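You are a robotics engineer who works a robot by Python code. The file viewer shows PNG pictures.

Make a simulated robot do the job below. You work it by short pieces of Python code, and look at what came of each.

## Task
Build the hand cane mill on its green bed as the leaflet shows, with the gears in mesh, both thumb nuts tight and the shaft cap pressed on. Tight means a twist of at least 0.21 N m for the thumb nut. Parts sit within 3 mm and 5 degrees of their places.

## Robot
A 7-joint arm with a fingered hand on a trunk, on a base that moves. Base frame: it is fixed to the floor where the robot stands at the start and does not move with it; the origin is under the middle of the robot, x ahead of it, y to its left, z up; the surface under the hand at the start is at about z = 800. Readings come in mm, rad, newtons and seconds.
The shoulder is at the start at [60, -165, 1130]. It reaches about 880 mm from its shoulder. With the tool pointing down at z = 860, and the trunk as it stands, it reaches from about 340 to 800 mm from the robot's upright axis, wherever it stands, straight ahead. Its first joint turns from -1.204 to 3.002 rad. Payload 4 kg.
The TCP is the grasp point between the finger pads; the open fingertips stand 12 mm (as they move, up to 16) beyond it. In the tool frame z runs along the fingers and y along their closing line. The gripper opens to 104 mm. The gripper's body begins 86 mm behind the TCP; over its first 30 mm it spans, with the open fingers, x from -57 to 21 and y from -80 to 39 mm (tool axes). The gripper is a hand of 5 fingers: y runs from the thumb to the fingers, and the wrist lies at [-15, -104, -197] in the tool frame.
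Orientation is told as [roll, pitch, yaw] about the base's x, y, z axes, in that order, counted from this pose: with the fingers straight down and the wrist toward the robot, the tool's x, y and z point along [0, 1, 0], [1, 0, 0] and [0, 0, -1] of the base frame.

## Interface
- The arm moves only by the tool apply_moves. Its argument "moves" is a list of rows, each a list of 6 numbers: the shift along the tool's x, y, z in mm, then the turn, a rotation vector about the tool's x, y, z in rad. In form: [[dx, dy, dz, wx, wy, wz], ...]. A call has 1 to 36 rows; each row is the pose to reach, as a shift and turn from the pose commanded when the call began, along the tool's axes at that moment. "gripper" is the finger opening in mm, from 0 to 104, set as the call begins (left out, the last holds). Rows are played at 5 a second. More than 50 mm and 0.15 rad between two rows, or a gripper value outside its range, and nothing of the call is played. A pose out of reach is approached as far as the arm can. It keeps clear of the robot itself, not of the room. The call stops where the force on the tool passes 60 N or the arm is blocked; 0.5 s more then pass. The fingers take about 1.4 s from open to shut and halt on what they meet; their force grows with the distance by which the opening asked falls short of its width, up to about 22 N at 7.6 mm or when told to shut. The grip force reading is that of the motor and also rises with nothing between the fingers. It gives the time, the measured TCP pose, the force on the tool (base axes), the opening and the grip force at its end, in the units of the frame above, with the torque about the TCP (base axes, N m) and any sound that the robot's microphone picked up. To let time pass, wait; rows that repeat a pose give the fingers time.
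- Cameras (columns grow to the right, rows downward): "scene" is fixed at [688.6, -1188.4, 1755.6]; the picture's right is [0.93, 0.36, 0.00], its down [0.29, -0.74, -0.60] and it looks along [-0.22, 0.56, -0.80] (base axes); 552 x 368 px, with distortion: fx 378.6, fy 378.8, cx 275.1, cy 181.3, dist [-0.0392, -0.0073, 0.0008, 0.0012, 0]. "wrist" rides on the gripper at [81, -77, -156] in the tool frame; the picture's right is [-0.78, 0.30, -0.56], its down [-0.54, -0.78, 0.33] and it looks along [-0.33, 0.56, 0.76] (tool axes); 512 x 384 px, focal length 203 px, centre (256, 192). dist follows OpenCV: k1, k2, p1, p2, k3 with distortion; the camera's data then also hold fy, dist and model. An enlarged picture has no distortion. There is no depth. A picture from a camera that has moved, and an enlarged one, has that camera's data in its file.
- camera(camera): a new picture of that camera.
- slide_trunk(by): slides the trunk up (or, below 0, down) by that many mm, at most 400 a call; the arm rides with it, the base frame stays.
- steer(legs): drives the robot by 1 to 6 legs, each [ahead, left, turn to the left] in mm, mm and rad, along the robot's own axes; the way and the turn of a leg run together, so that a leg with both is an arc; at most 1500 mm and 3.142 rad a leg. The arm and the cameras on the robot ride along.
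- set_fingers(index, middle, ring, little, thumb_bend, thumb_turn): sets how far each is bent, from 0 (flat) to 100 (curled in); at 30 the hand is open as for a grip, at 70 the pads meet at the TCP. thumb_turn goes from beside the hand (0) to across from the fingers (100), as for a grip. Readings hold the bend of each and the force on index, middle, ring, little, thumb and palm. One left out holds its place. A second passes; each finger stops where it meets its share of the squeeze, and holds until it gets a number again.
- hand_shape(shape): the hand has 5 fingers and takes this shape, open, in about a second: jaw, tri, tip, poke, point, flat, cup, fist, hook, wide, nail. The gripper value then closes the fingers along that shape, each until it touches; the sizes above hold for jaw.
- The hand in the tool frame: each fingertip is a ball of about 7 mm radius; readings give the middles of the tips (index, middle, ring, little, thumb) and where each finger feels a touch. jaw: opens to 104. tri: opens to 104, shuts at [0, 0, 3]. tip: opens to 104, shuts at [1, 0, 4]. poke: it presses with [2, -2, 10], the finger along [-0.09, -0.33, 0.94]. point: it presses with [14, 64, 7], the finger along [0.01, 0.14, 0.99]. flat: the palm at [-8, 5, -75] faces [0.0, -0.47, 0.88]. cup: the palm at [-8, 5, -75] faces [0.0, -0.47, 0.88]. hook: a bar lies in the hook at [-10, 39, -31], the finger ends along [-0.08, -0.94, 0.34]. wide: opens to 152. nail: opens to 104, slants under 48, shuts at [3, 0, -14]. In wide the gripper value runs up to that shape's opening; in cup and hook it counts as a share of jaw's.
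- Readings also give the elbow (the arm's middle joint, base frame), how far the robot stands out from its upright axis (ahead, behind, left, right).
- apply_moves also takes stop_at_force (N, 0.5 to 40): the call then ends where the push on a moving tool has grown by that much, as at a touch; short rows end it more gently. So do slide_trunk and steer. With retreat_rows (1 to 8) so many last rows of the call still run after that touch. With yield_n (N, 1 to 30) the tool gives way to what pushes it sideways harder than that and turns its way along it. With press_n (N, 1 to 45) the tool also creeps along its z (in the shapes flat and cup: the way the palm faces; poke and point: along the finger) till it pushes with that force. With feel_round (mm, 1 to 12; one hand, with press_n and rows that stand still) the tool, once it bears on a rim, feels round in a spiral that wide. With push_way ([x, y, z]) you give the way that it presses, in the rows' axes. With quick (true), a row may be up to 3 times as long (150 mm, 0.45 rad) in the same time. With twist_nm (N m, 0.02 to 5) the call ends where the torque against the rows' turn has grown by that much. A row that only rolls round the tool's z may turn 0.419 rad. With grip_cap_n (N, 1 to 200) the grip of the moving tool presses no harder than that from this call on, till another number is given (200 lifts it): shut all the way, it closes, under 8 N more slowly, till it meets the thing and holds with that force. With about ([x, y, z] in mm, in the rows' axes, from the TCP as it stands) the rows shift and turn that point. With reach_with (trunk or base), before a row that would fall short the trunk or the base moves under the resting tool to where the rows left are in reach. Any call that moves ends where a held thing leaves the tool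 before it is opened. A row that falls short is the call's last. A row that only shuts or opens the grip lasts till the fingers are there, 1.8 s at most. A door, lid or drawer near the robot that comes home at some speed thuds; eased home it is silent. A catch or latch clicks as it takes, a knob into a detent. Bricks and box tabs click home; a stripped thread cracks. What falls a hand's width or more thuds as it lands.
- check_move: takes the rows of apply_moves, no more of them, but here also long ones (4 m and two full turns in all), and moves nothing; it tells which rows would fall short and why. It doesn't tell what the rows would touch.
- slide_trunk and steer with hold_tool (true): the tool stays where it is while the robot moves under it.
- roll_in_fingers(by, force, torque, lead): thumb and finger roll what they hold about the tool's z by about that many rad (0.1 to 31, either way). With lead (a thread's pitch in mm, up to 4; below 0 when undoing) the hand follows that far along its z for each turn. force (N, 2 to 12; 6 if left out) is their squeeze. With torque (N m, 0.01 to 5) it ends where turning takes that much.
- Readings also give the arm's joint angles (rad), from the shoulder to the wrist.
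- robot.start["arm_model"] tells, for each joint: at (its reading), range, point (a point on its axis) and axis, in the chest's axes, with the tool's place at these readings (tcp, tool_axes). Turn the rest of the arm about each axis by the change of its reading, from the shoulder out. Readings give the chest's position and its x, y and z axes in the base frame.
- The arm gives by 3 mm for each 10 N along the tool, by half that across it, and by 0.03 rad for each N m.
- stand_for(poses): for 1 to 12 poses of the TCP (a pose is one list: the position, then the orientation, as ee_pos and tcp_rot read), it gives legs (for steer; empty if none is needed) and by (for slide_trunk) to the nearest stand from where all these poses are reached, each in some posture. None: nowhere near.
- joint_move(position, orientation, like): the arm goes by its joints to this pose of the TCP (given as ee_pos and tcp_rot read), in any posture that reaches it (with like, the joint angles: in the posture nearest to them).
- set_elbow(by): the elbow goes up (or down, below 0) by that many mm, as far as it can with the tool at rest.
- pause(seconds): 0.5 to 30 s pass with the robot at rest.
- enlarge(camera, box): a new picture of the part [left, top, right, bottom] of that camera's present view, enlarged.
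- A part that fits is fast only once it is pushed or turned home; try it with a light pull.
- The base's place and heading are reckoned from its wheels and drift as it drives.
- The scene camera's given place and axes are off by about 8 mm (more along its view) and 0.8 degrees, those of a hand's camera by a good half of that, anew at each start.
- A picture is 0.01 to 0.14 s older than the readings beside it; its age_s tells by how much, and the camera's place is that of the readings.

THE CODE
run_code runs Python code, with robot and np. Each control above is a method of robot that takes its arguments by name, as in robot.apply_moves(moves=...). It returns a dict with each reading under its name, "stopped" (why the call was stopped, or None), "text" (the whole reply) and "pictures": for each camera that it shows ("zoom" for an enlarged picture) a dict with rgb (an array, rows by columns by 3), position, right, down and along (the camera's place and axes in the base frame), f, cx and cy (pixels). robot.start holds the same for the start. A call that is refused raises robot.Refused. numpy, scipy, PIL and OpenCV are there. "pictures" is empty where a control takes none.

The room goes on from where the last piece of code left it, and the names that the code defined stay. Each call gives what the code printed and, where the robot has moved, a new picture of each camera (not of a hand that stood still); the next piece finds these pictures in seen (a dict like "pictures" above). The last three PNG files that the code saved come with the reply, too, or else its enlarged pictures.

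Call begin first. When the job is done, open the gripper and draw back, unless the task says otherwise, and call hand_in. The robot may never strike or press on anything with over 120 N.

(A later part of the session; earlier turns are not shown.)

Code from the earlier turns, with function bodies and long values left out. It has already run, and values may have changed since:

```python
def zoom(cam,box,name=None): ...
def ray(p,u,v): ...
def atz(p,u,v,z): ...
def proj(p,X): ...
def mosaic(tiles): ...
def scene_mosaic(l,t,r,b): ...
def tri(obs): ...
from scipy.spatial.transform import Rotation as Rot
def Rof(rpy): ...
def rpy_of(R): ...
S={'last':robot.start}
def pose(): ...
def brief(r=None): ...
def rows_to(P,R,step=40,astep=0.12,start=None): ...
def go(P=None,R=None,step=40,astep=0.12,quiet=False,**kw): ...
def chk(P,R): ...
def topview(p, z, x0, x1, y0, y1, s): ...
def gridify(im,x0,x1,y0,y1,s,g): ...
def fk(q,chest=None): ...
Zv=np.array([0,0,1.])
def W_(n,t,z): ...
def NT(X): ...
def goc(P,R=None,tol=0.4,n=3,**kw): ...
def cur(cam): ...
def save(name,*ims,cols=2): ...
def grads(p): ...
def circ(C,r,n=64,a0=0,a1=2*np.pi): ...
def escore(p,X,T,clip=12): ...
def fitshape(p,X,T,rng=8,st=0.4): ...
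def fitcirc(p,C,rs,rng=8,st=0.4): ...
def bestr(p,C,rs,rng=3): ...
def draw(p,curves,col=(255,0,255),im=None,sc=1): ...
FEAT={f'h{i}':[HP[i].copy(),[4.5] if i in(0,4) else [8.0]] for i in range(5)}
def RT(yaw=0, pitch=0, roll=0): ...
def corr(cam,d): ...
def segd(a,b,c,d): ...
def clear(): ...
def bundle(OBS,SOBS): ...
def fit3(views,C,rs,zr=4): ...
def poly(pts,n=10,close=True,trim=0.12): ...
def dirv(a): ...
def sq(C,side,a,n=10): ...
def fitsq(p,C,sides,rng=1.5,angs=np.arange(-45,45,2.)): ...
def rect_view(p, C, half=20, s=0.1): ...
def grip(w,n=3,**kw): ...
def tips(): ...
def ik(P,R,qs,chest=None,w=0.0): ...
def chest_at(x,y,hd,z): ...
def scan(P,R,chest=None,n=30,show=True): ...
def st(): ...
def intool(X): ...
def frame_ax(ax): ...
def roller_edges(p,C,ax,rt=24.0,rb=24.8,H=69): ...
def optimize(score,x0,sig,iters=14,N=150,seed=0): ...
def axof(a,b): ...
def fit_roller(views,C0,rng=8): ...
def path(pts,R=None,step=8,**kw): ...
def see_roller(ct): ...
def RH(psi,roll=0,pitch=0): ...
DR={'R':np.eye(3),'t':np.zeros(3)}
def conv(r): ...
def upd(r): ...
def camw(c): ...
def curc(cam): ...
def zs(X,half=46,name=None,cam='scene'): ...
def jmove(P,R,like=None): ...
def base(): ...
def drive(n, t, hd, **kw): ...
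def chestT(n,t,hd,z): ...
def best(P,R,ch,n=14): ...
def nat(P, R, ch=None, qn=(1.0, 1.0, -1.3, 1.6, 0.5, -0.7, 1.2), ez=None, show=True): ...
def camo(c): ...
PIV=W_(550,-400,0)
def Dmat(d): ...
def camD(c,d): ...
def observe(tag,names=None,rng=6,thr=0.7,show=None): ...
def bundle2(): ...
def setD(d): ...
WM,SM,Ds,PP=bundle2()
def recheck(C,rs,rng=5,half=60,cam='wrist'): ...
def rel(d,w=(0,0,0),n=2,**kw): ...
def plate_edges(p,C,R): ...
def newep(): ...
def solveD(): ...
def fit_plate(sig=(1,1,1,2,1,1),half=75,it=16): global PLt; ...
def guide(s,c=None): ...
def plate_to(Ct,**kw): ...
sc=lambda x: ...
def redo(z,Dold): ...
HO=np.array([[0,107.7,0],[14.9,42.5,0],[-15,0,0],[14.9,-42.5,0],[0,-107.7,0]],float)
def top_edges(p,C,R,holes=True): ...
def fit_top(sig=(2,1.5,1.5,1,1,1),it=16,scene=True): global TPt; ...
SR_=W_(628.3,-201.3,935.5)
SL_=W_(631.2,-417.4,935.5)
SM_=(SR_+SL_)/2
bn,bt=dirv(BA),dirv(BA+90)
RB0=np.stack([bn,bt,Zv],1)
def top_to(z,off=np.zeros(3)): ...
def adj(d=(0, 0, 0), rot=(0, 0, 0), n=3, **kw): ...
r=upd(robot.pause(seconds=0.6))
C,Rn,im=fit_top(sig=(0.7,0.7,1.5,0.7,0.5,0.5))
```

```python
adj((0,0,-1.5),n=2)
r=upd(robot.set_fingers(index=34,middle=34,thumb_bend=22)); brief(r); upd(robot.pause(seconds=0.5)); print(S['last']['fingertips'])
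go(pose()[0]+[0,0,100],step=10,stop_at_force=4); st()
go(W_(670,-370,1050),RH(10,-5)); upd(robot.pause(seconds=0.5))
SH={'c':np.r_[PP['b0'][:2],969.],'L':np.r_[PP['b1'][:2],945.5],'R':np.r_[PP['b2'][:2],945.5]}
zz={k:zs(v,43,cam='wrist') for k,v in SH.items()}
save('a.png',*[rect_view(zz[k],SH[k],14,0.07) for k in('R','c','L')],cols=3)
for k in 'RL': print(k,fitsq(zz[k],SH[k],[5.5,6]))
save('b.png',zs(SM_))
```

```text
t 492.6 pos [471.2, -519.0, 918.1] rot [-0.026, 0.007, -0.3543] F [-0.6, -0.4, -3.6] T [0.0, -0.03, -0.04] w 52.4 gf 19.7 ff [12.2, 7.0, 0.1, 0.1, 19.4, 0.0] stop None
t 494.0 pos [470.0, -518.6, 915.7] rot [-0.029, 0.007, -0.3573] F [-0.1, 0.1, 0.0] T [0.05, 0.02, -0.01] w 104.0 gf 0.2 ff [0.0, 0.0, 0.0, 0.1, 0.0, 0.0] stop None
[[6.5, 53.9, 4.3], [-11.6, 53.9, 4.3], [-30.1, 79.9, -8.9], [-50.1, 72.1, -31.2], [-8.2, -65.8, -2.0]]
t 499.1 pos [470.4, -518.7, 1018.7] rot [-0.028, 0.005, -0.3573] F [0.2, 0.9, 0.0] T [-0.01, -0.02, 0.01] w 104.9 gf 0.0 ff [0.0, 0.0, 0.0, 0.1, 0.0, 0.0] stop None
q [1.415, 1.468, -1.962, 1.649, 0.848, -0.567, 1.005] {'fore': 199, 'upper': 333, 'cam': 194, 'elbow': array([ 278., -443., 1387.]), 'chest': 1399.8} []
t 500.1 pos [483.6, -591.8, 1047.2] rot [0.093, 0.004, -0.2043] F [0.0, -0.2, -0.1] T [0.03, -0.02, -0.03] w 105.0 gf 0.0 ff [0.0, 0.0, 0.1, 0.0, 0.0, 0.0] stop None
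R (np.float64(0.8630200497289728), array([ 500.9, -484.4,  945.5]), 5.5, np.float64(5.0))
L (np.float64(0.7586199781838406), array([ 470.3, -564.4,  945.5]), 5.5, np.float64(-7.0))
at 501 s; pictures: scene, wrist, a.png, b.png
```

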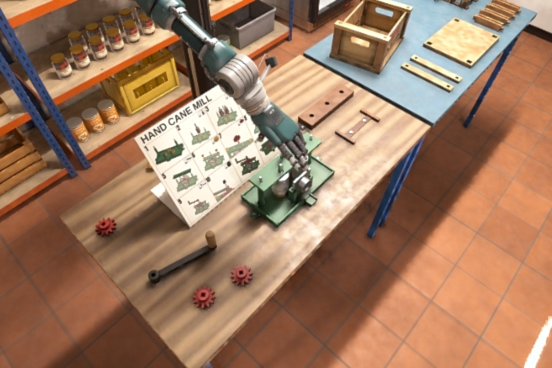

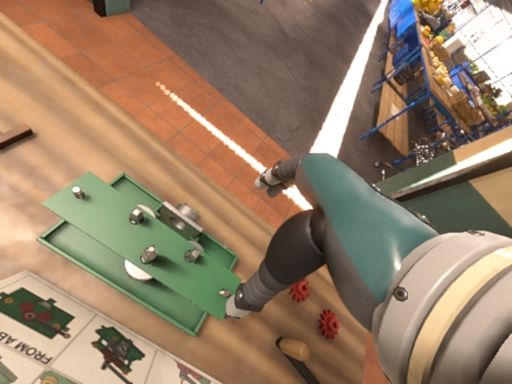

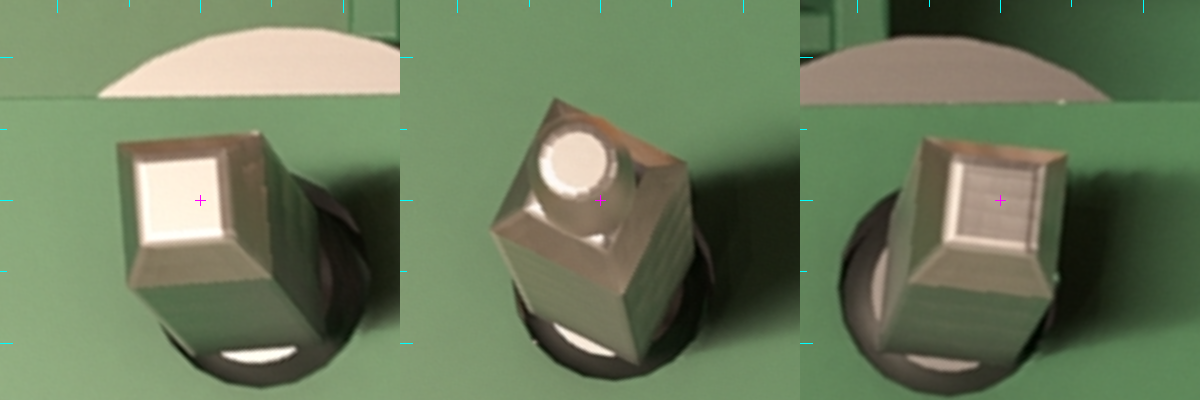

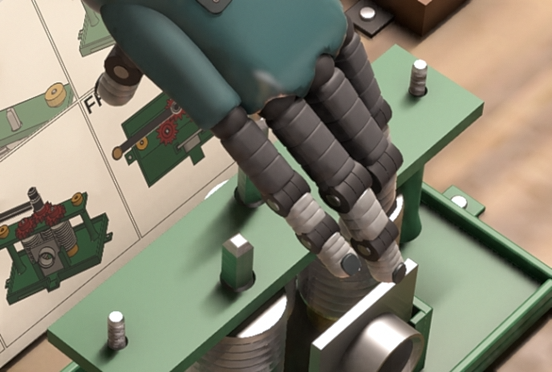

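```python
for b in[(-30,-120,-10,1380),(-30,-200,-5,1380),(-60,-150,0,1380)]:
    print(b); q=(1.2,1.2,-1.6,1.6,0.7,-0.7,1.2)
    for P,R in[(W_(630,-417,935),RH(0)),(W_(630,-201,935),RH(0)),(W_(500,-400,1130),RH(0)),(W_(290,-450,1130),RH(0)),(W_(293,-420,950),RH(0)),(W_(293,-420,813),RH(0)),(W_(275,-560,813),RH(0))]:
        q=nat(P,R,chestT(*b),q)
```

```text
(-30, -120, -10, 1380)
   err 0.0 m 0.52 clr 128 [ 1.36  0.52 -2.05  1.    1.27 -0.4   0.68] [ 264. -492. 1308.]
   err 0.0 m 0.50 clr 135 [ 1.36  0.18 -2.06  1.09  0.88 -0.65  1.3 ] [ 316. -389. 1302.]
   err 0.0 m 0.62 clr 255 [ 1.37  1.04 -1.48  1.89  1.   -1.04  0.81] [ 134. -600. 1346.]
   err 0.0 m 0.06 clr 324 [ 1.09  1.73 -1.36  2.45  0.96 -0.83  0.79] [ -87. -617. 1402.]
   err 0.0 m 0.31 clr 210 [ 0.5   1.38 -1.32  2.21  0.17 -0.72  1.27] [ -13. -622. 1312.]
   err 0.0 m 0.71 clr 206 [ 0.23  1.1  -1.2   1.81 -0.11 -0.56  1.36] [  -5. -586. 1216.]
   err 0.0 m 0.96 clr 223 [ 0.16  1.25 -1.1   1.56 -0.07 -0.16  1.35] [ -26. -606. 1262.]
(-30, -200, -5, 1380)
   err 0.0 m 0.51 clr 134 [ 1.38  0.55 -2.06  1.17  0.93 -0.5   1.11] [ 291. -553. 1314.]
   err 0.0 m 0.53 clr 139 [ 1.35  0.13 -2.04  1.08  0.84 -0.75  1.41] [ 341. -420. 1297.]
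   err 0.0 m 0.50 clr 255 [ 1.38  1.   -1.51  2.01  0.89 -1.16  1.05] [ 186. -657. 1346.]
   err 7.5 m 0.00 clr 312 [-0.03  1.85 -0.31  2.51  1.   -0.76  1.09] [   8. -694. 1468.]
   err 0.0 m 0.19 clr 210 [-0.1   1.16 -0.71  2.33  0.1  -1.    1.14] [ -12. -670. 1232.]
   err 0.0 m 0.61 clr 206 [-0.1   0.93 -0.86  1.91 -0.15 -0.75  1.2 ] [ -16. -627. 1165.]
   err 0.0 m 0.76 clr 223 [-0.17  1.21 -0.82  1.75 -0.19 -0.38  1.43] [ -21. -676. 1247.]
(-60, -150, 0, 1380)
   err 0.0 m 0.53 clr 130 [ 1.35  0.66 -2.03  1.03  1.19 -0.41  0.8 ] [ 270. -505. 1311.]
   err 0.0 m 0.53 clr 136 [ 1.36  0.3  -2.04  1.06  0.89 -0.67  1.32] [ 320. -394. 1302.]
   err 0.0 m 0.60 clr 255 [ 1.35  1.17 -1.47  1.91  0.97 -1.05  0.89] [ 147. -616. 1351.]
   err 0.0 m 0.02 clr 324 [ 1.07  1.85 -1.39  2.5   0.87 -0.83  0.96] [ -64. -642. 1421.]
   err 0.0 m 0.28 clr 210 [ 0.47  1.45 -1.35  2.24  0.06 -0.78  1.5 ] [  31. -646. 1330.]
   err 0.0 m 0.68 clr 206 [ 0.17  1.14 -1.19  1.83 -0.21 -0.65  1.58] [  33. -613. 1227.]
   err 0.0 m 0.90 clr 223 [-0.19  1.28 -0.8   1.61 -0.34 -0.24  1.7 ] [  -8. -633. 1270.]
at 501 s; pictures: none, as the robot has not moved
```

```python
upd(robot.hand_shape(shape='tip'))
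go(W_(640,-200,1160),RH(20,0),gripper=60); st()
drive(-45,-120,-10); print(NT(pose()[0])); st()
go(W_(600,-400,1130),RH(5,0)); st(); upd(robot.pause(seconds=0.5))
FEAT['sR']=[SR_,[3.0]]; FEAT['sL']=[SL_,[3.0]]
save('a.png',zs(SR_,43,cam='wrist'),zs(SL_,43,cam='wrist'),zs(SM_,70,cam='wrist'),cols=3)
```

```text
t 503.3 pos [519.5, -420.6, 1157.8] rot [-0.001, -0.003, -0.0283] F [0.2, 0.5, -0.7] T [-0.03, -0.02, -0.05] w 59.7 gf 0.2 ff [0.1, 0.0, 0.1, 0.0, 0.0, 0.0] stop None
q [1.58, 1.443, -1.724, 1.808, 1.23, -0.838, 0.508] {'fore': 308, 'upper': 346, 'cam': 290, 'elbow': array([ 288., -436., 1404.]), 'chest': 1404.8} []
t 506.2 pos [160.4, -715.9, 1157.0] rot [-0.003, -0.004, -0.5613] F [0.7, 0.3, 0.8] T [0.01, 0.02, 0.02] w 59.8 gf 0.0 ff [0.0, 0.0, 0.0, 0.0, 0.0, 0.1] stop None
base [ -43.6 -118.8    0. ] -10.442049970602685 [590.0, 240.0, 240.0, 568.0]
[ 413.3 -606.1 1157. ]
q [1.58, 1.442, -1.724, 1.806, 1.23, -0.838, 0.506] {'fore': 292, 'upper': 516, 'cam': 243, 'elbow': array([ -12., -635., 1402.]), 'chest': 1405.6} []
t 508.6 pos [408.5, -591.0, 1134.8] rot [0.005, -0.002, -0.2933] F [-0.4, 0.1, -0.4] T [0.02, -0.01, 0.01] w 59.8 gf 0.0 ff [0.0, 0.1, 0.0, 0.1, 0.1, 0.0] stop None
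q [1.475, 0.749, -1.634, 1.426, 1.189, -0.855, 0.564] {'fore': 274, 'upper': 356, 'cam': 254, 'elbow': array([ 205., -555., 1380.]), 'chest': 1405.6} []
at 509 s; pictures: scene, wrist, a.png
```

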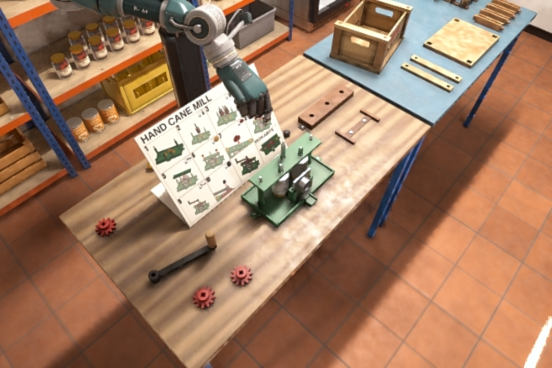

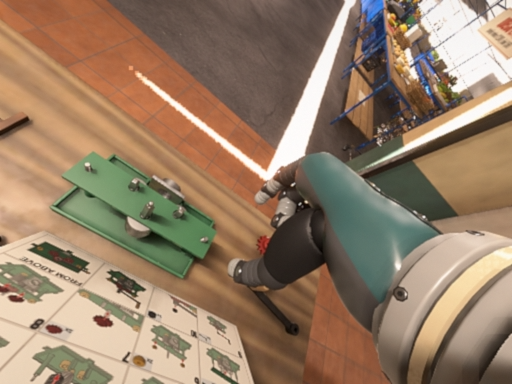

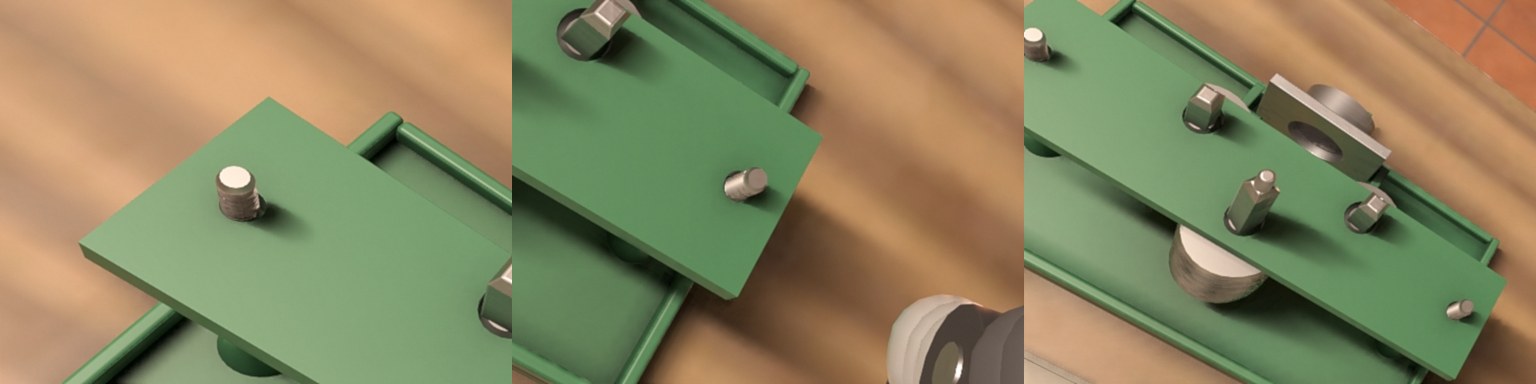

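```python
z=zs(SM_-[0,0,18],48); TC0=np.r_[SM_[:2],917.7]
def Rz(deg): return Rot.from_euler('z',deg,degrees=True).as_matrix()
x,s=optimize(lambda x: escore(z,*top_edges(z,TC0+np.r_[x[:2],0],Rz(x[2])@RB0)).mean(),[0,0,0],[1,1,0.4]); TC=TC0+np.r_[x[:2],0]; print('scene fit',NT(TC),x[2],s)
def outline(p,C,R):
    X,T=top_edges(p,C,R); return X[:-140],T[:-140]
def reloc_top(sig=(4,4,0.6),apply=1.0):
    vs=[zs(TC+bt*85,55,cam='wrist'),zs(TC-bt*85,50,cam='wrist')]
    sc=lambda x: sum(escore(v,*outline(v,TC+np.r_[x[:2],0],Rz(x[2])@RB0)).mean() for v in vs)
    x,s=max((optimize(sc,[0,0,0],sig,iters=16,N=200,seed=k) for k in range(2)),key=lambda a:a[1]); print('seen offset',NT(np.r_[x[:2],0])[:2],'deg %.2f score %.2f'%(x[2],s))
    ims=[draw(v,[outline(v,TC+np.r_[x[:2],0],Rz(x[2])@RB0)[0]]) for v in vs]
    x=x*apply; Rc=Rz(-x[2]); tc=TC-Rc@(TC+np.r_[x[:2],0])
    Rn=Rc@DR['R']; tn=Rc@DR['t']+tc; setD(np.r_[(tn-PIV+Rn@PIV)[:2],1000*np.arctan2(Rn[1,0],Rn[0,0])]); return ims
newep(); ims=reloc_top(); save('a.png',*ims)
go(W_(630,-380,1030),RH(5,0)); upd(robot.pause(seconds=0.5)); ims=reloc_top((1,1,0.3),0.5)
go(W_(560,-480,1120),RH(0,0)); go(W_(280,-540,1120),RH(0,0)); st()
go(W_(275,-560,960),RH(0,0),step=25); st(); upd(robot.pause(seconds=0.5))
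N1=W_(293,-420,815); N2=W_(275,-560,815)
v1=[zs(N1,43,cam='wrist'),zs(N2,43,cam='wrist')]; save('b.png',*v1)
```

```text
scene fit [ 630.8 -309.4  917.7] 0.006864046539022818 0.6338395265595667
seen offset [1.  5.7] deg 0.38 score 0.71
t 510.9 pos [443.0, -585.3, 1028.0] rot [-0.0, 0.002, -0.29] F [-1.2, -0.3, 0.6] T [0.0, 0.01, 0.01] w 59.8 gf 0.2 ff [0.1, 0.0, 0.1, 0.0, 0.1, 0.0] stop None
seen offset [ 0.4 -1.6] deg -0.08 score 0.50
t 512.6 pos [343.8, -653.7, 1118.6] rot [0.003, -0.002, -0.3762] F [0.4, 0.5, -0.6] T [-0.01, -0.04, 0.0] w 59.8 gf 0.0 ff [0.1, 0.0, 0.0, 0.0, 0.0, 0.0] stop None
t 514.7 pos [63.0, -605.0, 1119.3] rot [-0.004, -0.002, -0.3792] F [0.0, 0.3, 0.4] T [-0.01, 0.02, 0.01] w 59.8 gf 0.1 ff [0.1, 0.0, 0.1, 0.1, 0.0, 0.0] stop None
q [1.37, 1.763, -1.682, 2.231, 1.117, -0.703, 0.464] {'fore': 320, 'upper': 517, 'cam': 271, 'elbow': array([-121., -619., 1406.]), 'chest': 1398.6} []
t 516.5 pos [46.9, -622.7, 959.8] rot [-0.004, 0.003, -0.3782] F [0.3, 0.0, 0.2] T [0.02, 0.06, 0.01] w 59.8 gf 0.0 ff [0.0, 0.0, 0.0, 0.0, 0.0, 0.1] stop None
q [1.14, 1.538, -1.953, 1.93, 0.403, -0.305, 1.054] {'fore': 231, 'upper': 515, 'cam': 193, 'elbow': array([ -54., -634., 1384.]), 'chest': 1398.9} []
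at 517 s; pictures: scene, wrist, a.png, b.png
```

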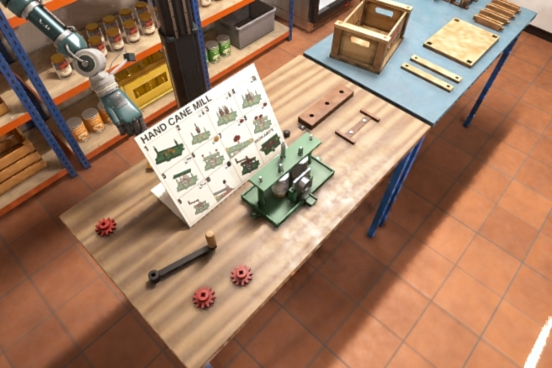

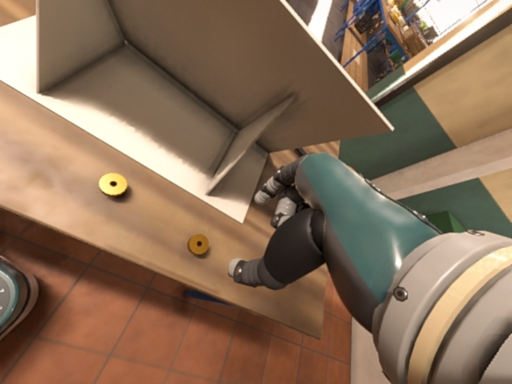

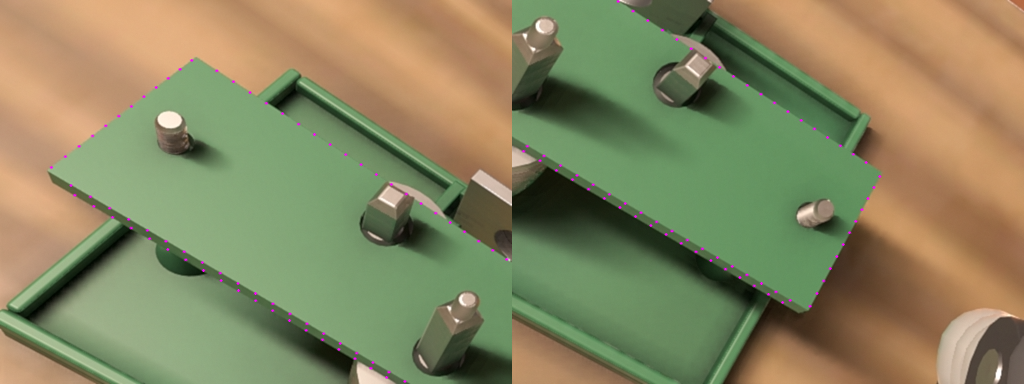

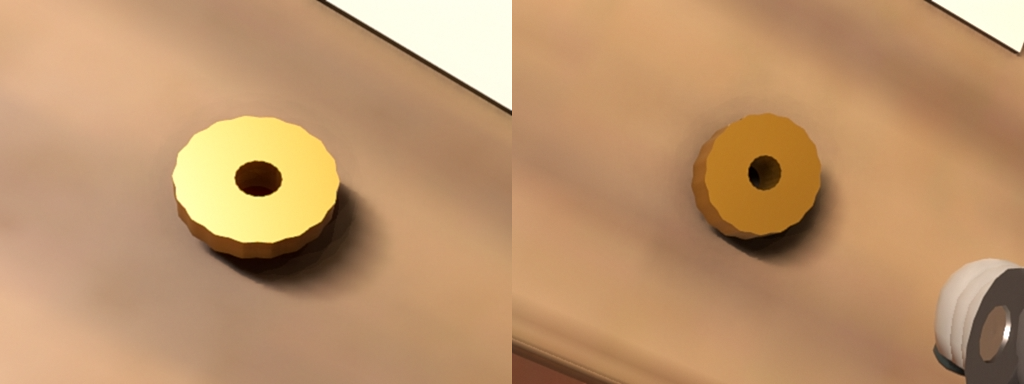

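```python
go(W_(270,-430,900),RH(0,10),step=25); st(); upd(robot.pause(seconds=0.5))
v2=[zs(N1,43,cam='wrist'),zs(N2,43,cam='wrist')]
NU=[]
for i,(uv) in enumerate([(258,178),(252,172)]):
    c1=atz(v1[i],*uv,816); (c1,s),r1=bestr(v1[i],c1,np.arange(3.5,5.1,0.25),1.5); (c1o,so),ro=bestr(v1[i],c1,np.arange(13,16.5,0.25),1)
    c2,s2=fitcirc(v2[i],c1,[r1,ro],6)
    X,res=tri([(v1[i],*proj(v1[i],c1)),(v2[i],*proj(v2[i],c2))]); print(NT(X),res,r1,ro,s,so,s2); NU.append(X)
save('a.png',*[draw(v2[i],[circ(NU[i],ro)[0],circ(NU[i]-[0,0,10],ro)[0]]) for i in range(2)])
```

```text
t 518.7 pos [93.9, -497.3, 902.9] rot [-0.173, -0.001, -0.3772] F [0.3, 0.4, 0.0] T [-0.02, -0.01, 0.02] w 59.8 gf 0.0 ff [0.0, 0.0, 0.1, 0.0, 0.0, 0.0] stop None
q [0.949, 1.175, -1.998, 2.094, -0.14, -0.935, 1.564] {'fore': 220, 'upper': 416, 'cam': 194, 'elbow': array([  42., -620., 1308.]), 'chest': 1399.0} []
[ 294.4 -418.5  817.4] [0.7 0.7] 4.25 14.75 0.9278171943240263 0.8072435394707806 0.806692161870695
[ 276.  -556.5  817.4] [2.1 2.1] 4.25 14.75 0.88595305616336 0.7422495251124691 0.17103165508789195
at 519 s; pictures: scene, wrist, a.png
```

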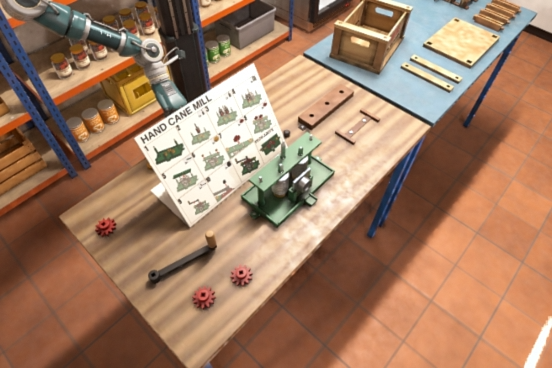

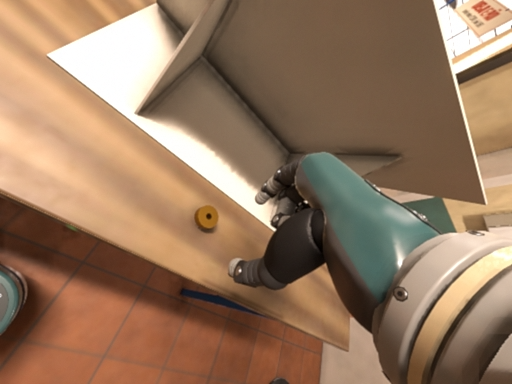

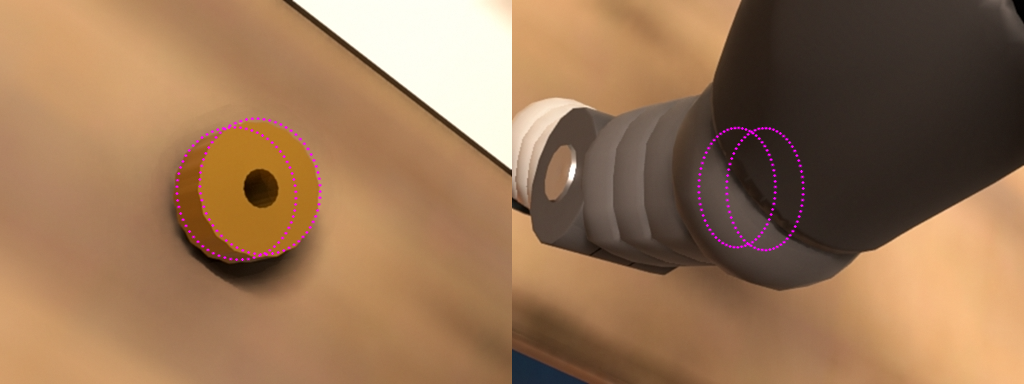

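```python
def pick_round(C,rs,zt,R,opening,cap,above=30):
    P=np.r_[C[:2],zt]
    goc(P+[0,0,above],R,tol=0.9,step=20,gripper=opening); st(); upd(robot.pause(seconds=0.5))
    c,s,im=recheck(C,rs,4,43)
    if s<0.5 or np.linalg.norm(c-C)>3.9: print('NOT THERE'); save('a.png',im); return None
    P=np.r_[(0.7*c+0.3*C)[:2],zt]
    r=goc(P,R,tol=0.7,stop_at_force=4)
    upd(robot.pause(seconds=0.5)); c2,s2,im2=recheck(c,rs,3,43); e=intool(c2); print('in tool',e)
    if s2>0.45 and np.linalg.norm(e[:2])>0.9: rel([e[0]*0.8,e[1]*0.8,0])
    r=grip(0,5,grip_cap_n=cap); print(r['fingertips'])
    go(pose()[0]+[0,0,25],step=6); r=upd(robot.pause(seconds=0.5)); brief(r); print(r['fingertips'])
    return im,im2
o=pick_round(NU[0],[4.25,14.75],815,RH(0),48,10)
if o: save('a.png',*o,zs(pose()[0],43,cam='wrist'),cols=3)
```

```text
t 521.9 pos [119.2, -498.1, 844.6] rot [-0.008, -0.003, -0.3862] F [0.0, 1.1, -0.3] T [0.02, 0.01, -0.01] w 47.3 gf 0.1 ff [0.0, 0.1, 0.0, 0.0, 0.0, 0.1] stop None
q [0.864, 1.072, -1.957, 1.843, -0.216, -0.675, 1.761] {'fore': 197, 'upper': 382, 'cam': 182, 'elbow': array([  64., -604., 1279.]), 'chest': 1400.8} []
recheck wrist [-0.5  0.4  0. ] 0.77
t 525.8 pos [119.1, -497.4, 814.0] rot [-0.0, 0.002, -0.3772] F [-0.2, 0.0, -0.6] T [-0.01, 0.01, -0.02] w 47.3 gf 0.2 ff [0.0, 0.0, 0.0, 0.0, 0.1, 0.0] stop None
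recheck wrist [0.6 1.4 0. ] 0.76
in tool [ 1.7  0.1 -3.4]
t 526.9 pos [120.0, -496.6, 814.4] rot [-0.0, 0.002, -0.3772] F [0.0, 0.0, -0.9] T [-0.02, -0.02, 0.04] w 47.3 gf 0.0 ff [0.0, 0.1, 0.1, 0.1, 0.1, 0.1] stop None
t 529.2 pos [120.0, -496.6, 814.2] rot [-0.0, 0.002, -0.3772] F [-0.2, -0.1, -0.1] T [-0.02, 0.0, 0.0] w 26.0 gf 10.5 ff [9.3, 0.0, 0.0, 0.0, 9.3, 0.0] stop None
[[1.8, 18.4, 5.1], [-7.8, -3.9, -57.2], [-25.3, -6.1, -64.1], [-36.1, -5.6, -69.4], [0.0, -21.3, 3.1]]
t 530.6 pos [118.4, -497.2, 840.8] rot [-0.001, 0.002, -0.3772] F [0.0, -0.1, -0.8] T [0.03, 0.01, -0.01] w 26.0 gf 9.6 ff [9.3, 0.0, 0.0, 0.1, 9.2, 0.1] stop None
t 531.1 pos [118.7, -497.0, 840.8] rot [-0.0, 0.002, -0.3772] F [-0.1, -1.2, -0.4] T [0.0, 0.02, 0.01] w 26.0 gf 9.8 ff [9.3, 0.0, 0.1, 0.1, 9.3, 0.1] stop None
[[1.8, 18.4, 5.1], [-8.7, -3.1, -58.9], [-25.3, -5.1, -65.3], [-37.2, -4.4, -70.0], [0.0, -21.3, 3.1]]
at 531 s; pictures: scene, wrist, a.png
```

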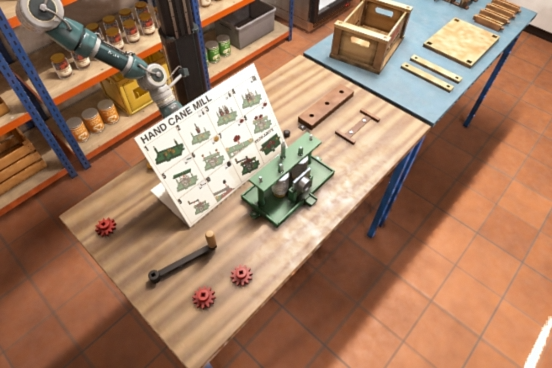

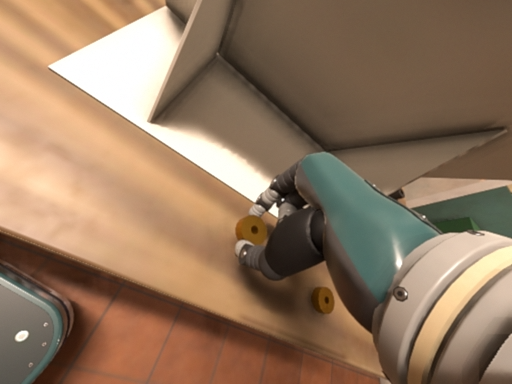

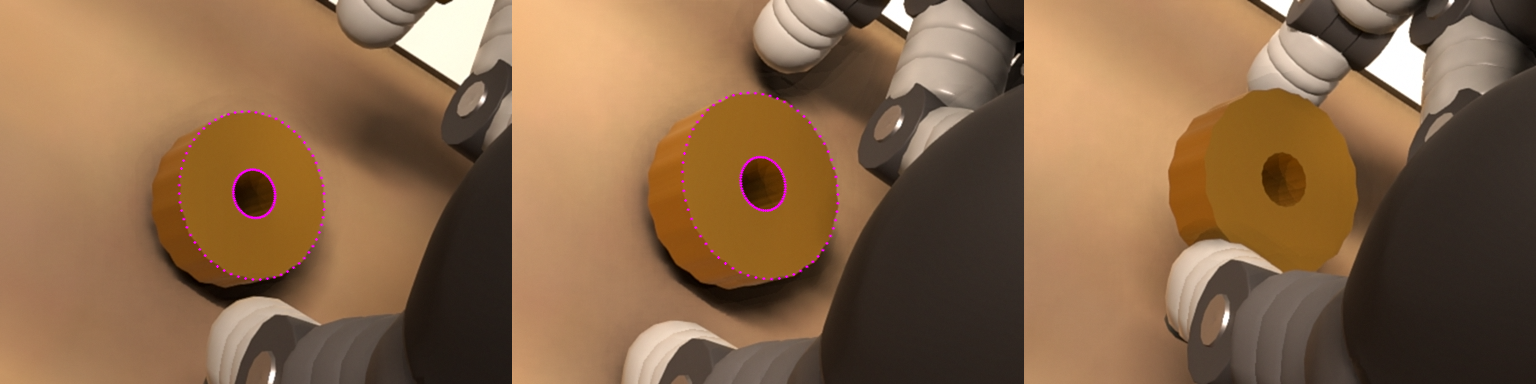

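```python
def cyl_edges(p,C,ax,r,H,inner=None):
    e1,e2,ax=frame_ax(ax); v=p['position']-C; vp=v-ax*(v@ax); D=np.linalg.norm(vp); a0=np.arctan2(vp@e2,vp@e1); da=np.arccos(min(1,r/D))
    X=[];T=[]
    def ring(c,rr,a): X.append(c+rr*(np.outer(np.cos(a),e1)+np.outer(np.sin(a),e2))); T.append(np.outer(-np.sin(a),e1)+np.outer(np.cos(a),e2))
    ring(C,r,np.linspace(0,2*np.pi,60,endpoint=False))
    if inner: ring(C,inner,np.linspace(0,2*np.pi,40,endpoint=False))
    ring(C-ax*H,r,a0+np.linspace(-da,da,30))
    return np.vstack(X),np.vstack(T)
def fit_cyl(C0,r,H,inner,sig=(1.2,1.2,1.2,2,2),scene=True,vs=None):
    vs=vs or [zs(C0,43,cam='wrist')]+([zs(C0)] if scene else [])
    def sc(x):
        return sum(escore(v,*cyl_edges(v,x[:3]+(x[5:8] if i else 0),axof(*x[3:5]),r,H,inner)).mean() for i,v in enumerate(vs))-0.006*np.sum(x[5:8]**2)
    x,s=max((optimize(sc,np.r_[C0,0,0,0,0,0],list(sig)+[0.7]*3,iters=18,N=160,seed=k) for k in range(2)),key=lambda a:a[1]); ax=axof(*x[3:5]); ax/=np.linalg.norm(ax)
    print('top',NT(x[:3]),'tilt n,t',x[3:5],'scene off',NT(x[5:8]),'score %.2f'%s,'in tool',intool(x[:3]))
    return x[:3],ax,[draw(v,[cyl_edges(v,x[:3]+(x[5:8] if i else 0),ax,r,H,inner)[0]]) for i,v in enumerate(vs)]
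def over_leaflet():
    path([W_(275,-500,950),W_(280,-530,1120)],RH(0),step=22); st()
    path([W_(560,-450,1120)],RH(0),step=25); st()
over_leaflet()
path([W_(625,-300,1080),SR_+[0,0,70]],RH(0),step=20); st(); upd(robot.pause(seconds=0.5))
z=zs(SR_,43,cam='wrist'); c,s=fitcirc(z,SR_,[3.0],3,0.25); print('stud seen',NT(c),s)
p,R=pose(); C,ax,ims=fit_cyl(p+R@[0.5,-1,-3.2],14.75,11,4.25)
save('a.png',draw(z,[circ(c,3)[0]]),*ims,cols=3)
```

```text
t 535.9 pos [64.7, -596.6, 1121.0] rot [-0.0, 0.002, -0.3772] F [0.1, -0.4, -1.1] T [-0.03, 0.04, 0.0] w 26.0 gf 9.9 ff [9.2, 0.0, 0.0, 0.0, 9.1, 0.1] stop None
q [1.316, 1.773, -1.607, 2.262, 1.127, -0.721, 0.482] {'fore': 322, 'upper': 511, 'cam': 274, 'elbow': array([-122., -618., 1406.]), 'chest': 1390.7} []
t 540.0 pos [355.3, -623.9, 1120.0] rot [-0.0, -0.005, -0.3762] F [0.6, 0.7, -0.5] T [0.0, 0.01, -0.01] w 26.0 gf 9.8 ff [9.1, 0.1, 0.0, 0.0, 9.1, 0.0] stop None
q [1.4, 0.897, -1.538, 1.548, 1.107, -0.902, 0.609] {'fore': 251, 'upper': 360, 'cam': 226, 'elbow': array([ 161., -583., 1354.]), 'chest': 1391.9} []
t 544.6 pos [508.5, -419.4, 1006.0] rot [-0.001, 0.0, -0.3742] F [-0.2, 0.3, 0.5] T [0.01, 0.0, -0.04] w 26.0 gf 10.4 ff [9.1, 0.1, 0.0, 0.0, 9.2, 0.0] stop None
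q [1.248, 0.251, -1.618, 1.176, 0.764, -0.92, 1.025] {'fore': 168, 'upper': 235, 'cam': 189, 'elbow': array([ 282., -421., 1283.]), 'chest': 1389.7} []
stud seen [ 629.4 -201.1  935.5] 0.7368768269273472
top [ 626.9 -203.5 1005.8] tilt n,t [ 1.1 -2.5] scene off [-0.1 -0.5 -0.1] score 1.04 in tool [-1.5 -0.7  0.4]
at 545 s; pictures: scene, wrist, a.png
```

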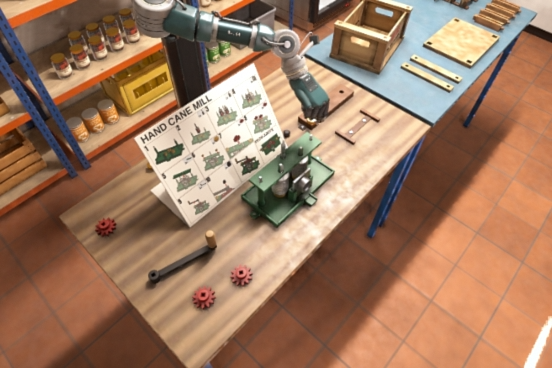

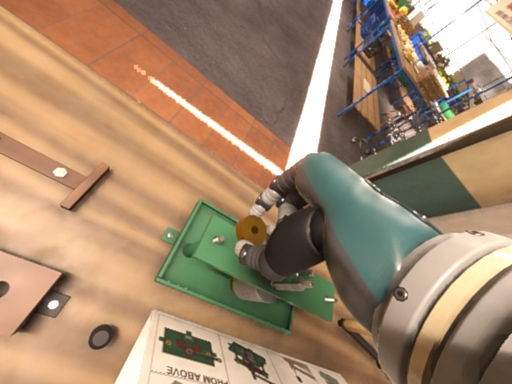

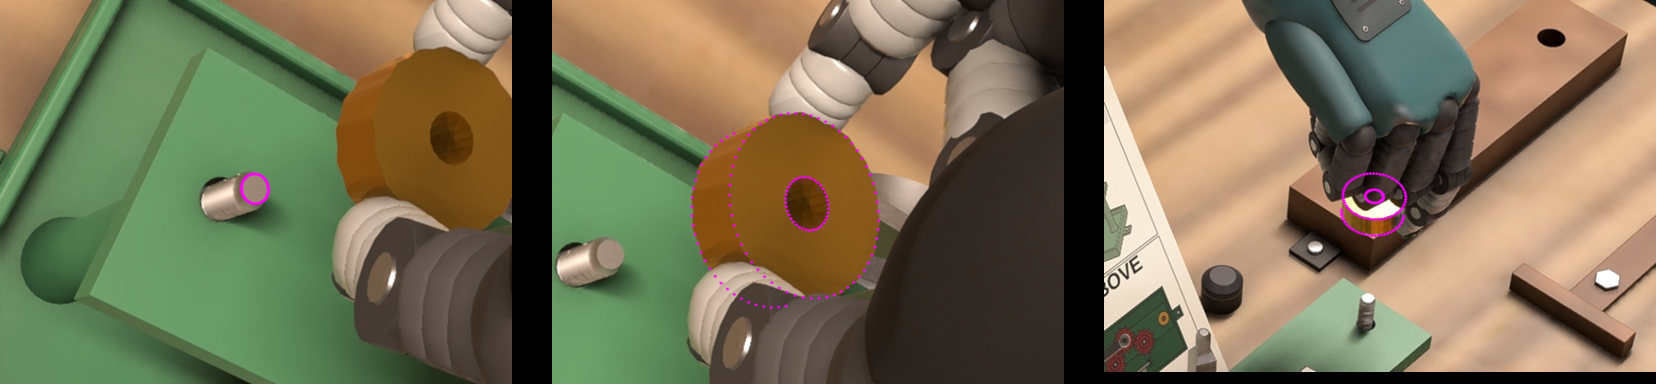

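```python
upd(robot.set_elbow(by=40)); st()
nt=intool(C)
SR_=W_(629.1,-201.1,935.5)
def level_R(ax,frac=1.0):
    w=np.cross(ax,Zv)*frac; return Rot.from_rotvec(w).as_matrix()@pose()[1]
nt=pose()[1].T@(C-pose()[0]) if False else nt
Rl=level_R(ax,0.7)
goc(SR_+[0,0,24]-Rl@np.array([-1.5,-0.7,0.4]),Rl,tol=0.7,step=8); st(); upd(robot.pause(seconds=0.5))
p,R=pose(); C,ax,ims=fit_cyl(p+R@[-1.5,-0.7,0.4],14.75,11,4.25,sig=(0.8,0.8,0.8,1.5,1.5)); print('bottom',NT(C-16*ax))
def stud_marks(v,S0): return [circ(S0,3)[0],circ(S0-[0,0,17.8],4,24)[0]]
zw=zs(SR_,43,cam='wrist'); zc=zs(SR_)
save('a.png',*ims,draw(zw,stud_marks(zw,SR_)),draw(zc,stud_marks(zc,SR_)))
```

```text
q [1.372, 0.227, -1.854, 1.168, 0.878, -0.813, 1.147] {'fore': 181, 'upper': 267, 'cam': 189, 'elbow': array([ 296., -414., 1324.]), 'chest': 1394.8} []
t 549.8 pos [511.6, -417.5, 960.5] rot [-0.03, -0.017, -0.3762] F [0.0, 0.0, -1.0] T [-0.01, 0.0, 0.02] w 23.6 gf 9.9 ff [8.4, 0.1, 0.0, 0.1, 8.4, 0.0] stop None
q [1.3, 0.168, -1.892, 1.061, 0.799, -0.759, 1.189] {'fore': 145, 'upper': 243, 'cam': 161, 'elbow': array([ 298., -394., 1298.]), 'chest': 1394.4} []
top [ 629.2 -201.9  960.9] tilt n,t [ 0.  -0.2] scene off [-0.  -0.1  0.1] score 1.09 in tool [-2.5 -0.5 -0.3]
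bottom [ 629.2 -201.8  944.9]
at 550 s; pictures: scene, wrist, a.png
```

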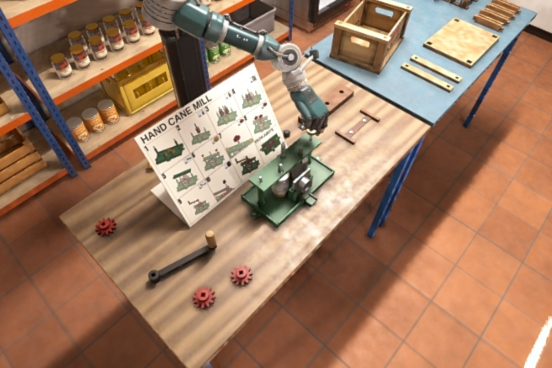

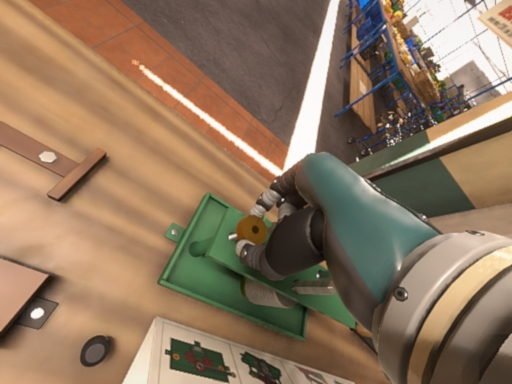

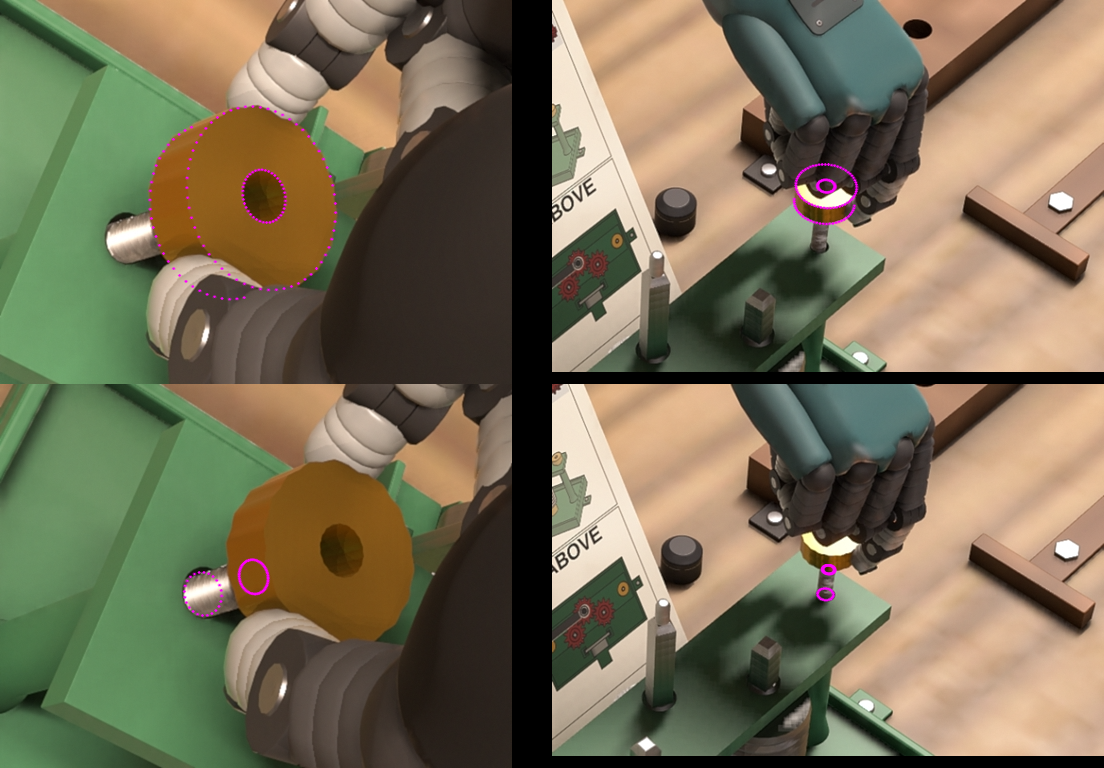

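```python
adj((0,0.6,-4))
r=adj((0,0,-16),n=16,stop_at_force=2.5); r=upd(robot.pause(seconds=0.5)); brief(r)
p,R=pose(); C,ax,ims=fit_cyl(p+R@[-2,-0.6,0],14.75,11,4.25,sig=(0.8,0.8,0.8,1.5,1.5)); print('bottom',NT(C-16*ax))
save('a.png',*ims)
```

```text
t 551.2 pos [510.5, -418.7, 957.1] rot [-0.03, -0.017, -0.3762] F [0.0, -0.6, -0.3] T [0.02, 0.0, 0.0] w 23.6 gf 10.0 ff [8.5, 0.0, 0.0, 0.1, 8.4, 0.1] stop None
t 554.8 pos [510.8, -417.2, 939.8] rot [-0.03, -0.015, -0.3752] F [-0.5, 1.3, 0.0] T [0.01, 0.0, 0.01] w 23.5 gf 10.0 ff [8.5, 0.1, 0.0, 0.1, 8.9, 0.0] stop None
t 555.3 pos [510.8, -417.3, 939.9] rot [-0.03, -0.015, -0.3752] F [-0.5, 0.7, -0.7] T [-0.01, -0.01, -0.01] w 23.5 gf 10.1 ff [8.4, 0.0, 0.0, 0.0, 8.9, 0.0] stop None
top [ 630.6 -201.9  941.3] tilt n,t [-0.  -0.5] scene off [-0.1  0.1  0. ] score 1.01 in tool [-2.6  1.9 -1.3]
bottom [ 630.6 -201.7  925.3]
at 555 s; pictures: scene, wrist, a.png
```

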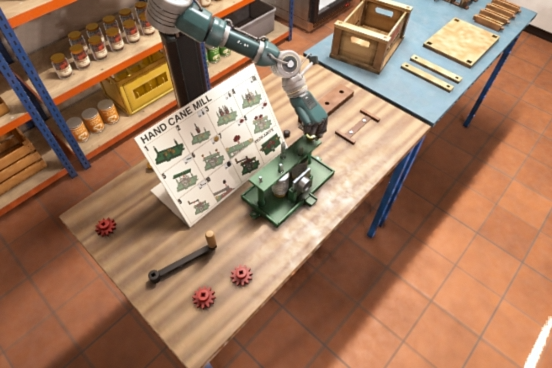

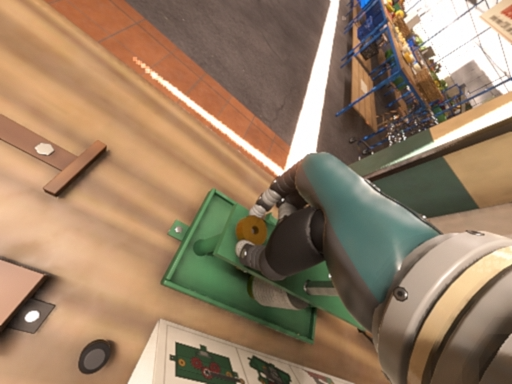

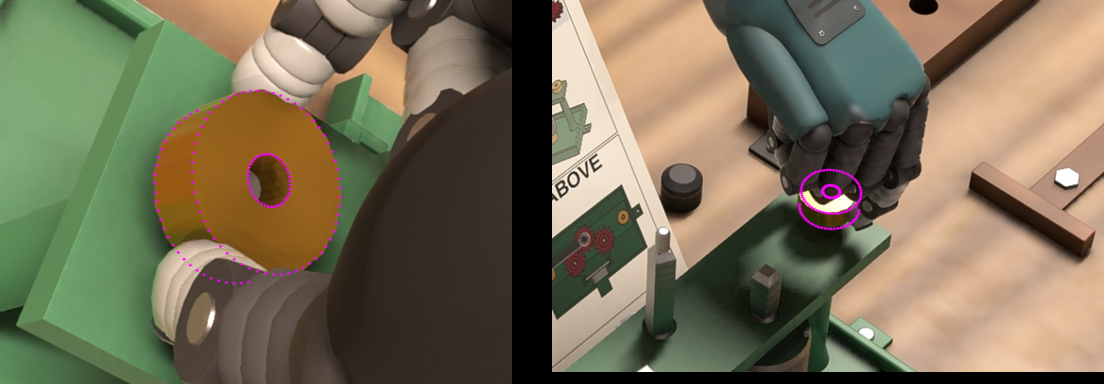

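```python
r=adj((0.5,0,-9),n=12,stop_at_force=2.5); r=upd(robot.pause(seconds=0.5)); brief(r)
p,R=pose(); C,ax,ims=fit_cyl(p+R@[-2.5,1.5,-1.3],14.75,11,4.25,sig=(0.8,0.8,0.8,1.5,1.5)); print('bottom',NT(C-16*ax)); print(S['last']['text'])
save('a.png',*ims,zs(C,43,cam='wrist'),cols=3)
```

```text
t 556.6 pos [511.1, -418.8, 938.1] rot [-0.03, -0.015, -0.3762] F [0.3, 0.1, -2.5] T [0.01, -0.02, -0.01] w 23.3 gf 9.8 ff [8.8, 0.0, 0.0, 0.1, 8.9, 0.0] stop stopped in row 4: the force on the tool changed by as much as was asked; the commanded pose now lies on the row's line, as far along as the tool got
t 557.1 pos [511.1, -418.8, 938.1] rot [-0.03, -0.015, -0.3762] F [-0.7, 0.4, -1.7] T [-0.04, 0.04, 0.0] w 23.3 gf 9.2 ff [8.7, 0.1, 0.0, 0.1, 8.9, 0.0] stop None
top [ 630.  -200.8  938.6] tilt n,t [-0.6  0.5] scene off [ 0.2 -0.1 -0. ] score 1.06 in tool [-0.3  0.4 -0.5]
bottom [ 630.1 -201.   922.6]
t: 557.1
ee_pos: [515.7, -420.2, 938.1]
tcp_rot: [-0.03, -0.015, -0.378]
force: [-0.7, 0.4, -1.7]
mean force: [-0.5, -0.2, -1.3]
ft_torque: [-0.04, 0.04, 0.0]
width: 23.3
gripper_force: 9.2
shape: tip
bend: [61.0, 100.0, 100.0, 100.0, 60.0, 100.0]
finger forces: [8.7, 0.1, 0.0, 0.1, 8.9, 0.0]
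fingertips: [[0.2, 17.3, 3.8], [-8.7, -3.1, -58.9], [-24.8, -4.8, -64.8], [-37.2, -4.4, -70.0], [0.2, -20.5, 3.5]]
touch: [[1.1, 14.0, 4.0], -, -, -, [-0.9, -15.0, 3.0]]
joint angles: [1.255, 0.143, -1.89, 0.997, 0.775, -0.724, 1.183]
elbow: [136.5, -465.5, 1283.2]
trunk travel left (down, up): [-889.0, 21.0]
robot x, y, heading: [-79.7, -95.5, -0.568]
stands out: [719.0, 240.0, 240.0, 274.0]
chest position: [-78.1, -102.0, 1394.4]
chest axes: [[0.8445, -0.5356, -0.0036], [0.5356, 0.8445, 0.0012], [0.0023, -0.0029, 1.0]]
at 557 s; pictures: scene, wrist, a.png
```

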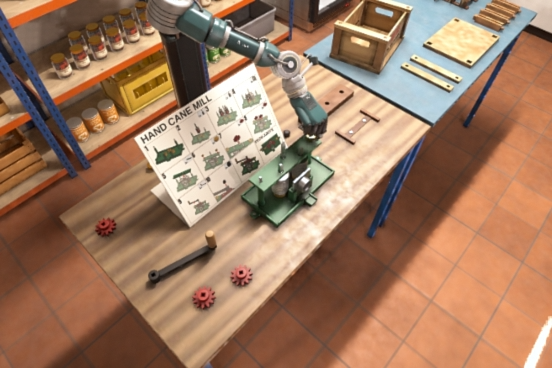

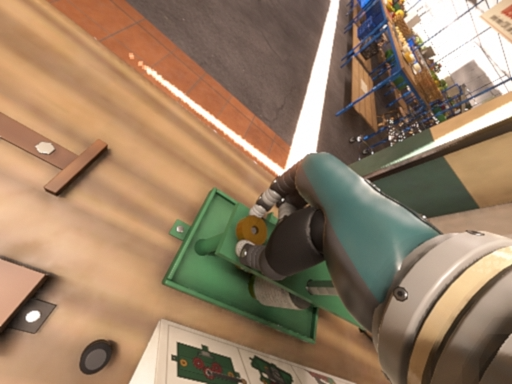

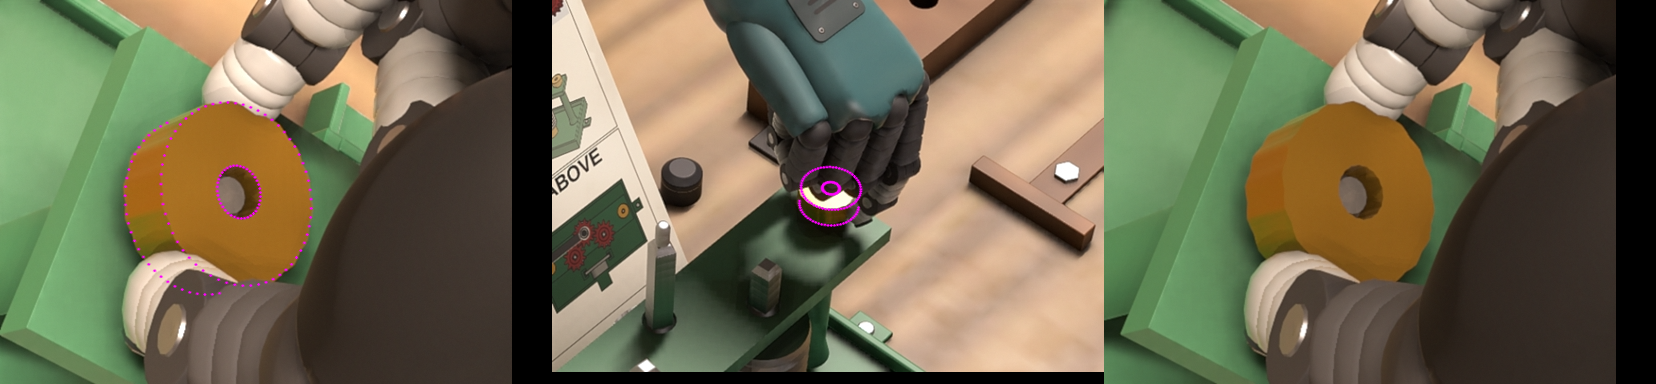

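```python
r=adj((0,0,-4),n=8,stop_at_force=4); r=upd(robot.pause(seconds=0.5)); brief(r)
p,R=pose(); C,ax,ims=fit_cyl(p+R@[-0.5,0.5,-1],14.75,11,4.25,sig=(0.8,0.8,0.8,1.5,1.5)); print('bottom',NT(C-16*ax))
save('a.png',*ims,zs(C,43,cam='wrist'),cols=3)
```

```text
t 559.0 pos [511.1, -418.4, 937.7] rot [-0.032, -0.015, -0.3762] F [0.6, -1.9, 0.2] T [0.0, -0.04, -0.02] w 23.3 gf 10.1 ff [9.4, 0.0, 0.0, 0.0, 8.6, 0.0] stop stopped in row 7: the force on the tool changed by as much as was asked; the commanded pose now lies on the row's line, as far along as the tool got
t 559.5 pos [511.1, -418.4, 937.8] rot [-0.032, -0.017, -0.3762] F [-0.5, -1.6, 0.0] T [0.01, 0.0, -0.03] w 23.3 gf 10.5 ff [9.5, 0.0, 0.1, 0.0, 9.1, 0.1] stop None
top [ 630.  -200.8  938.6] tilt n,t [-0.7  0.7] scene off [ 0.3  0.1 -0.1] score 1.06 in tool [-0.7  0.6 -0.8]
bottom [ 630.2 -201.   922.6]
at 560 s; pictures: scene, wrist, a.png
```

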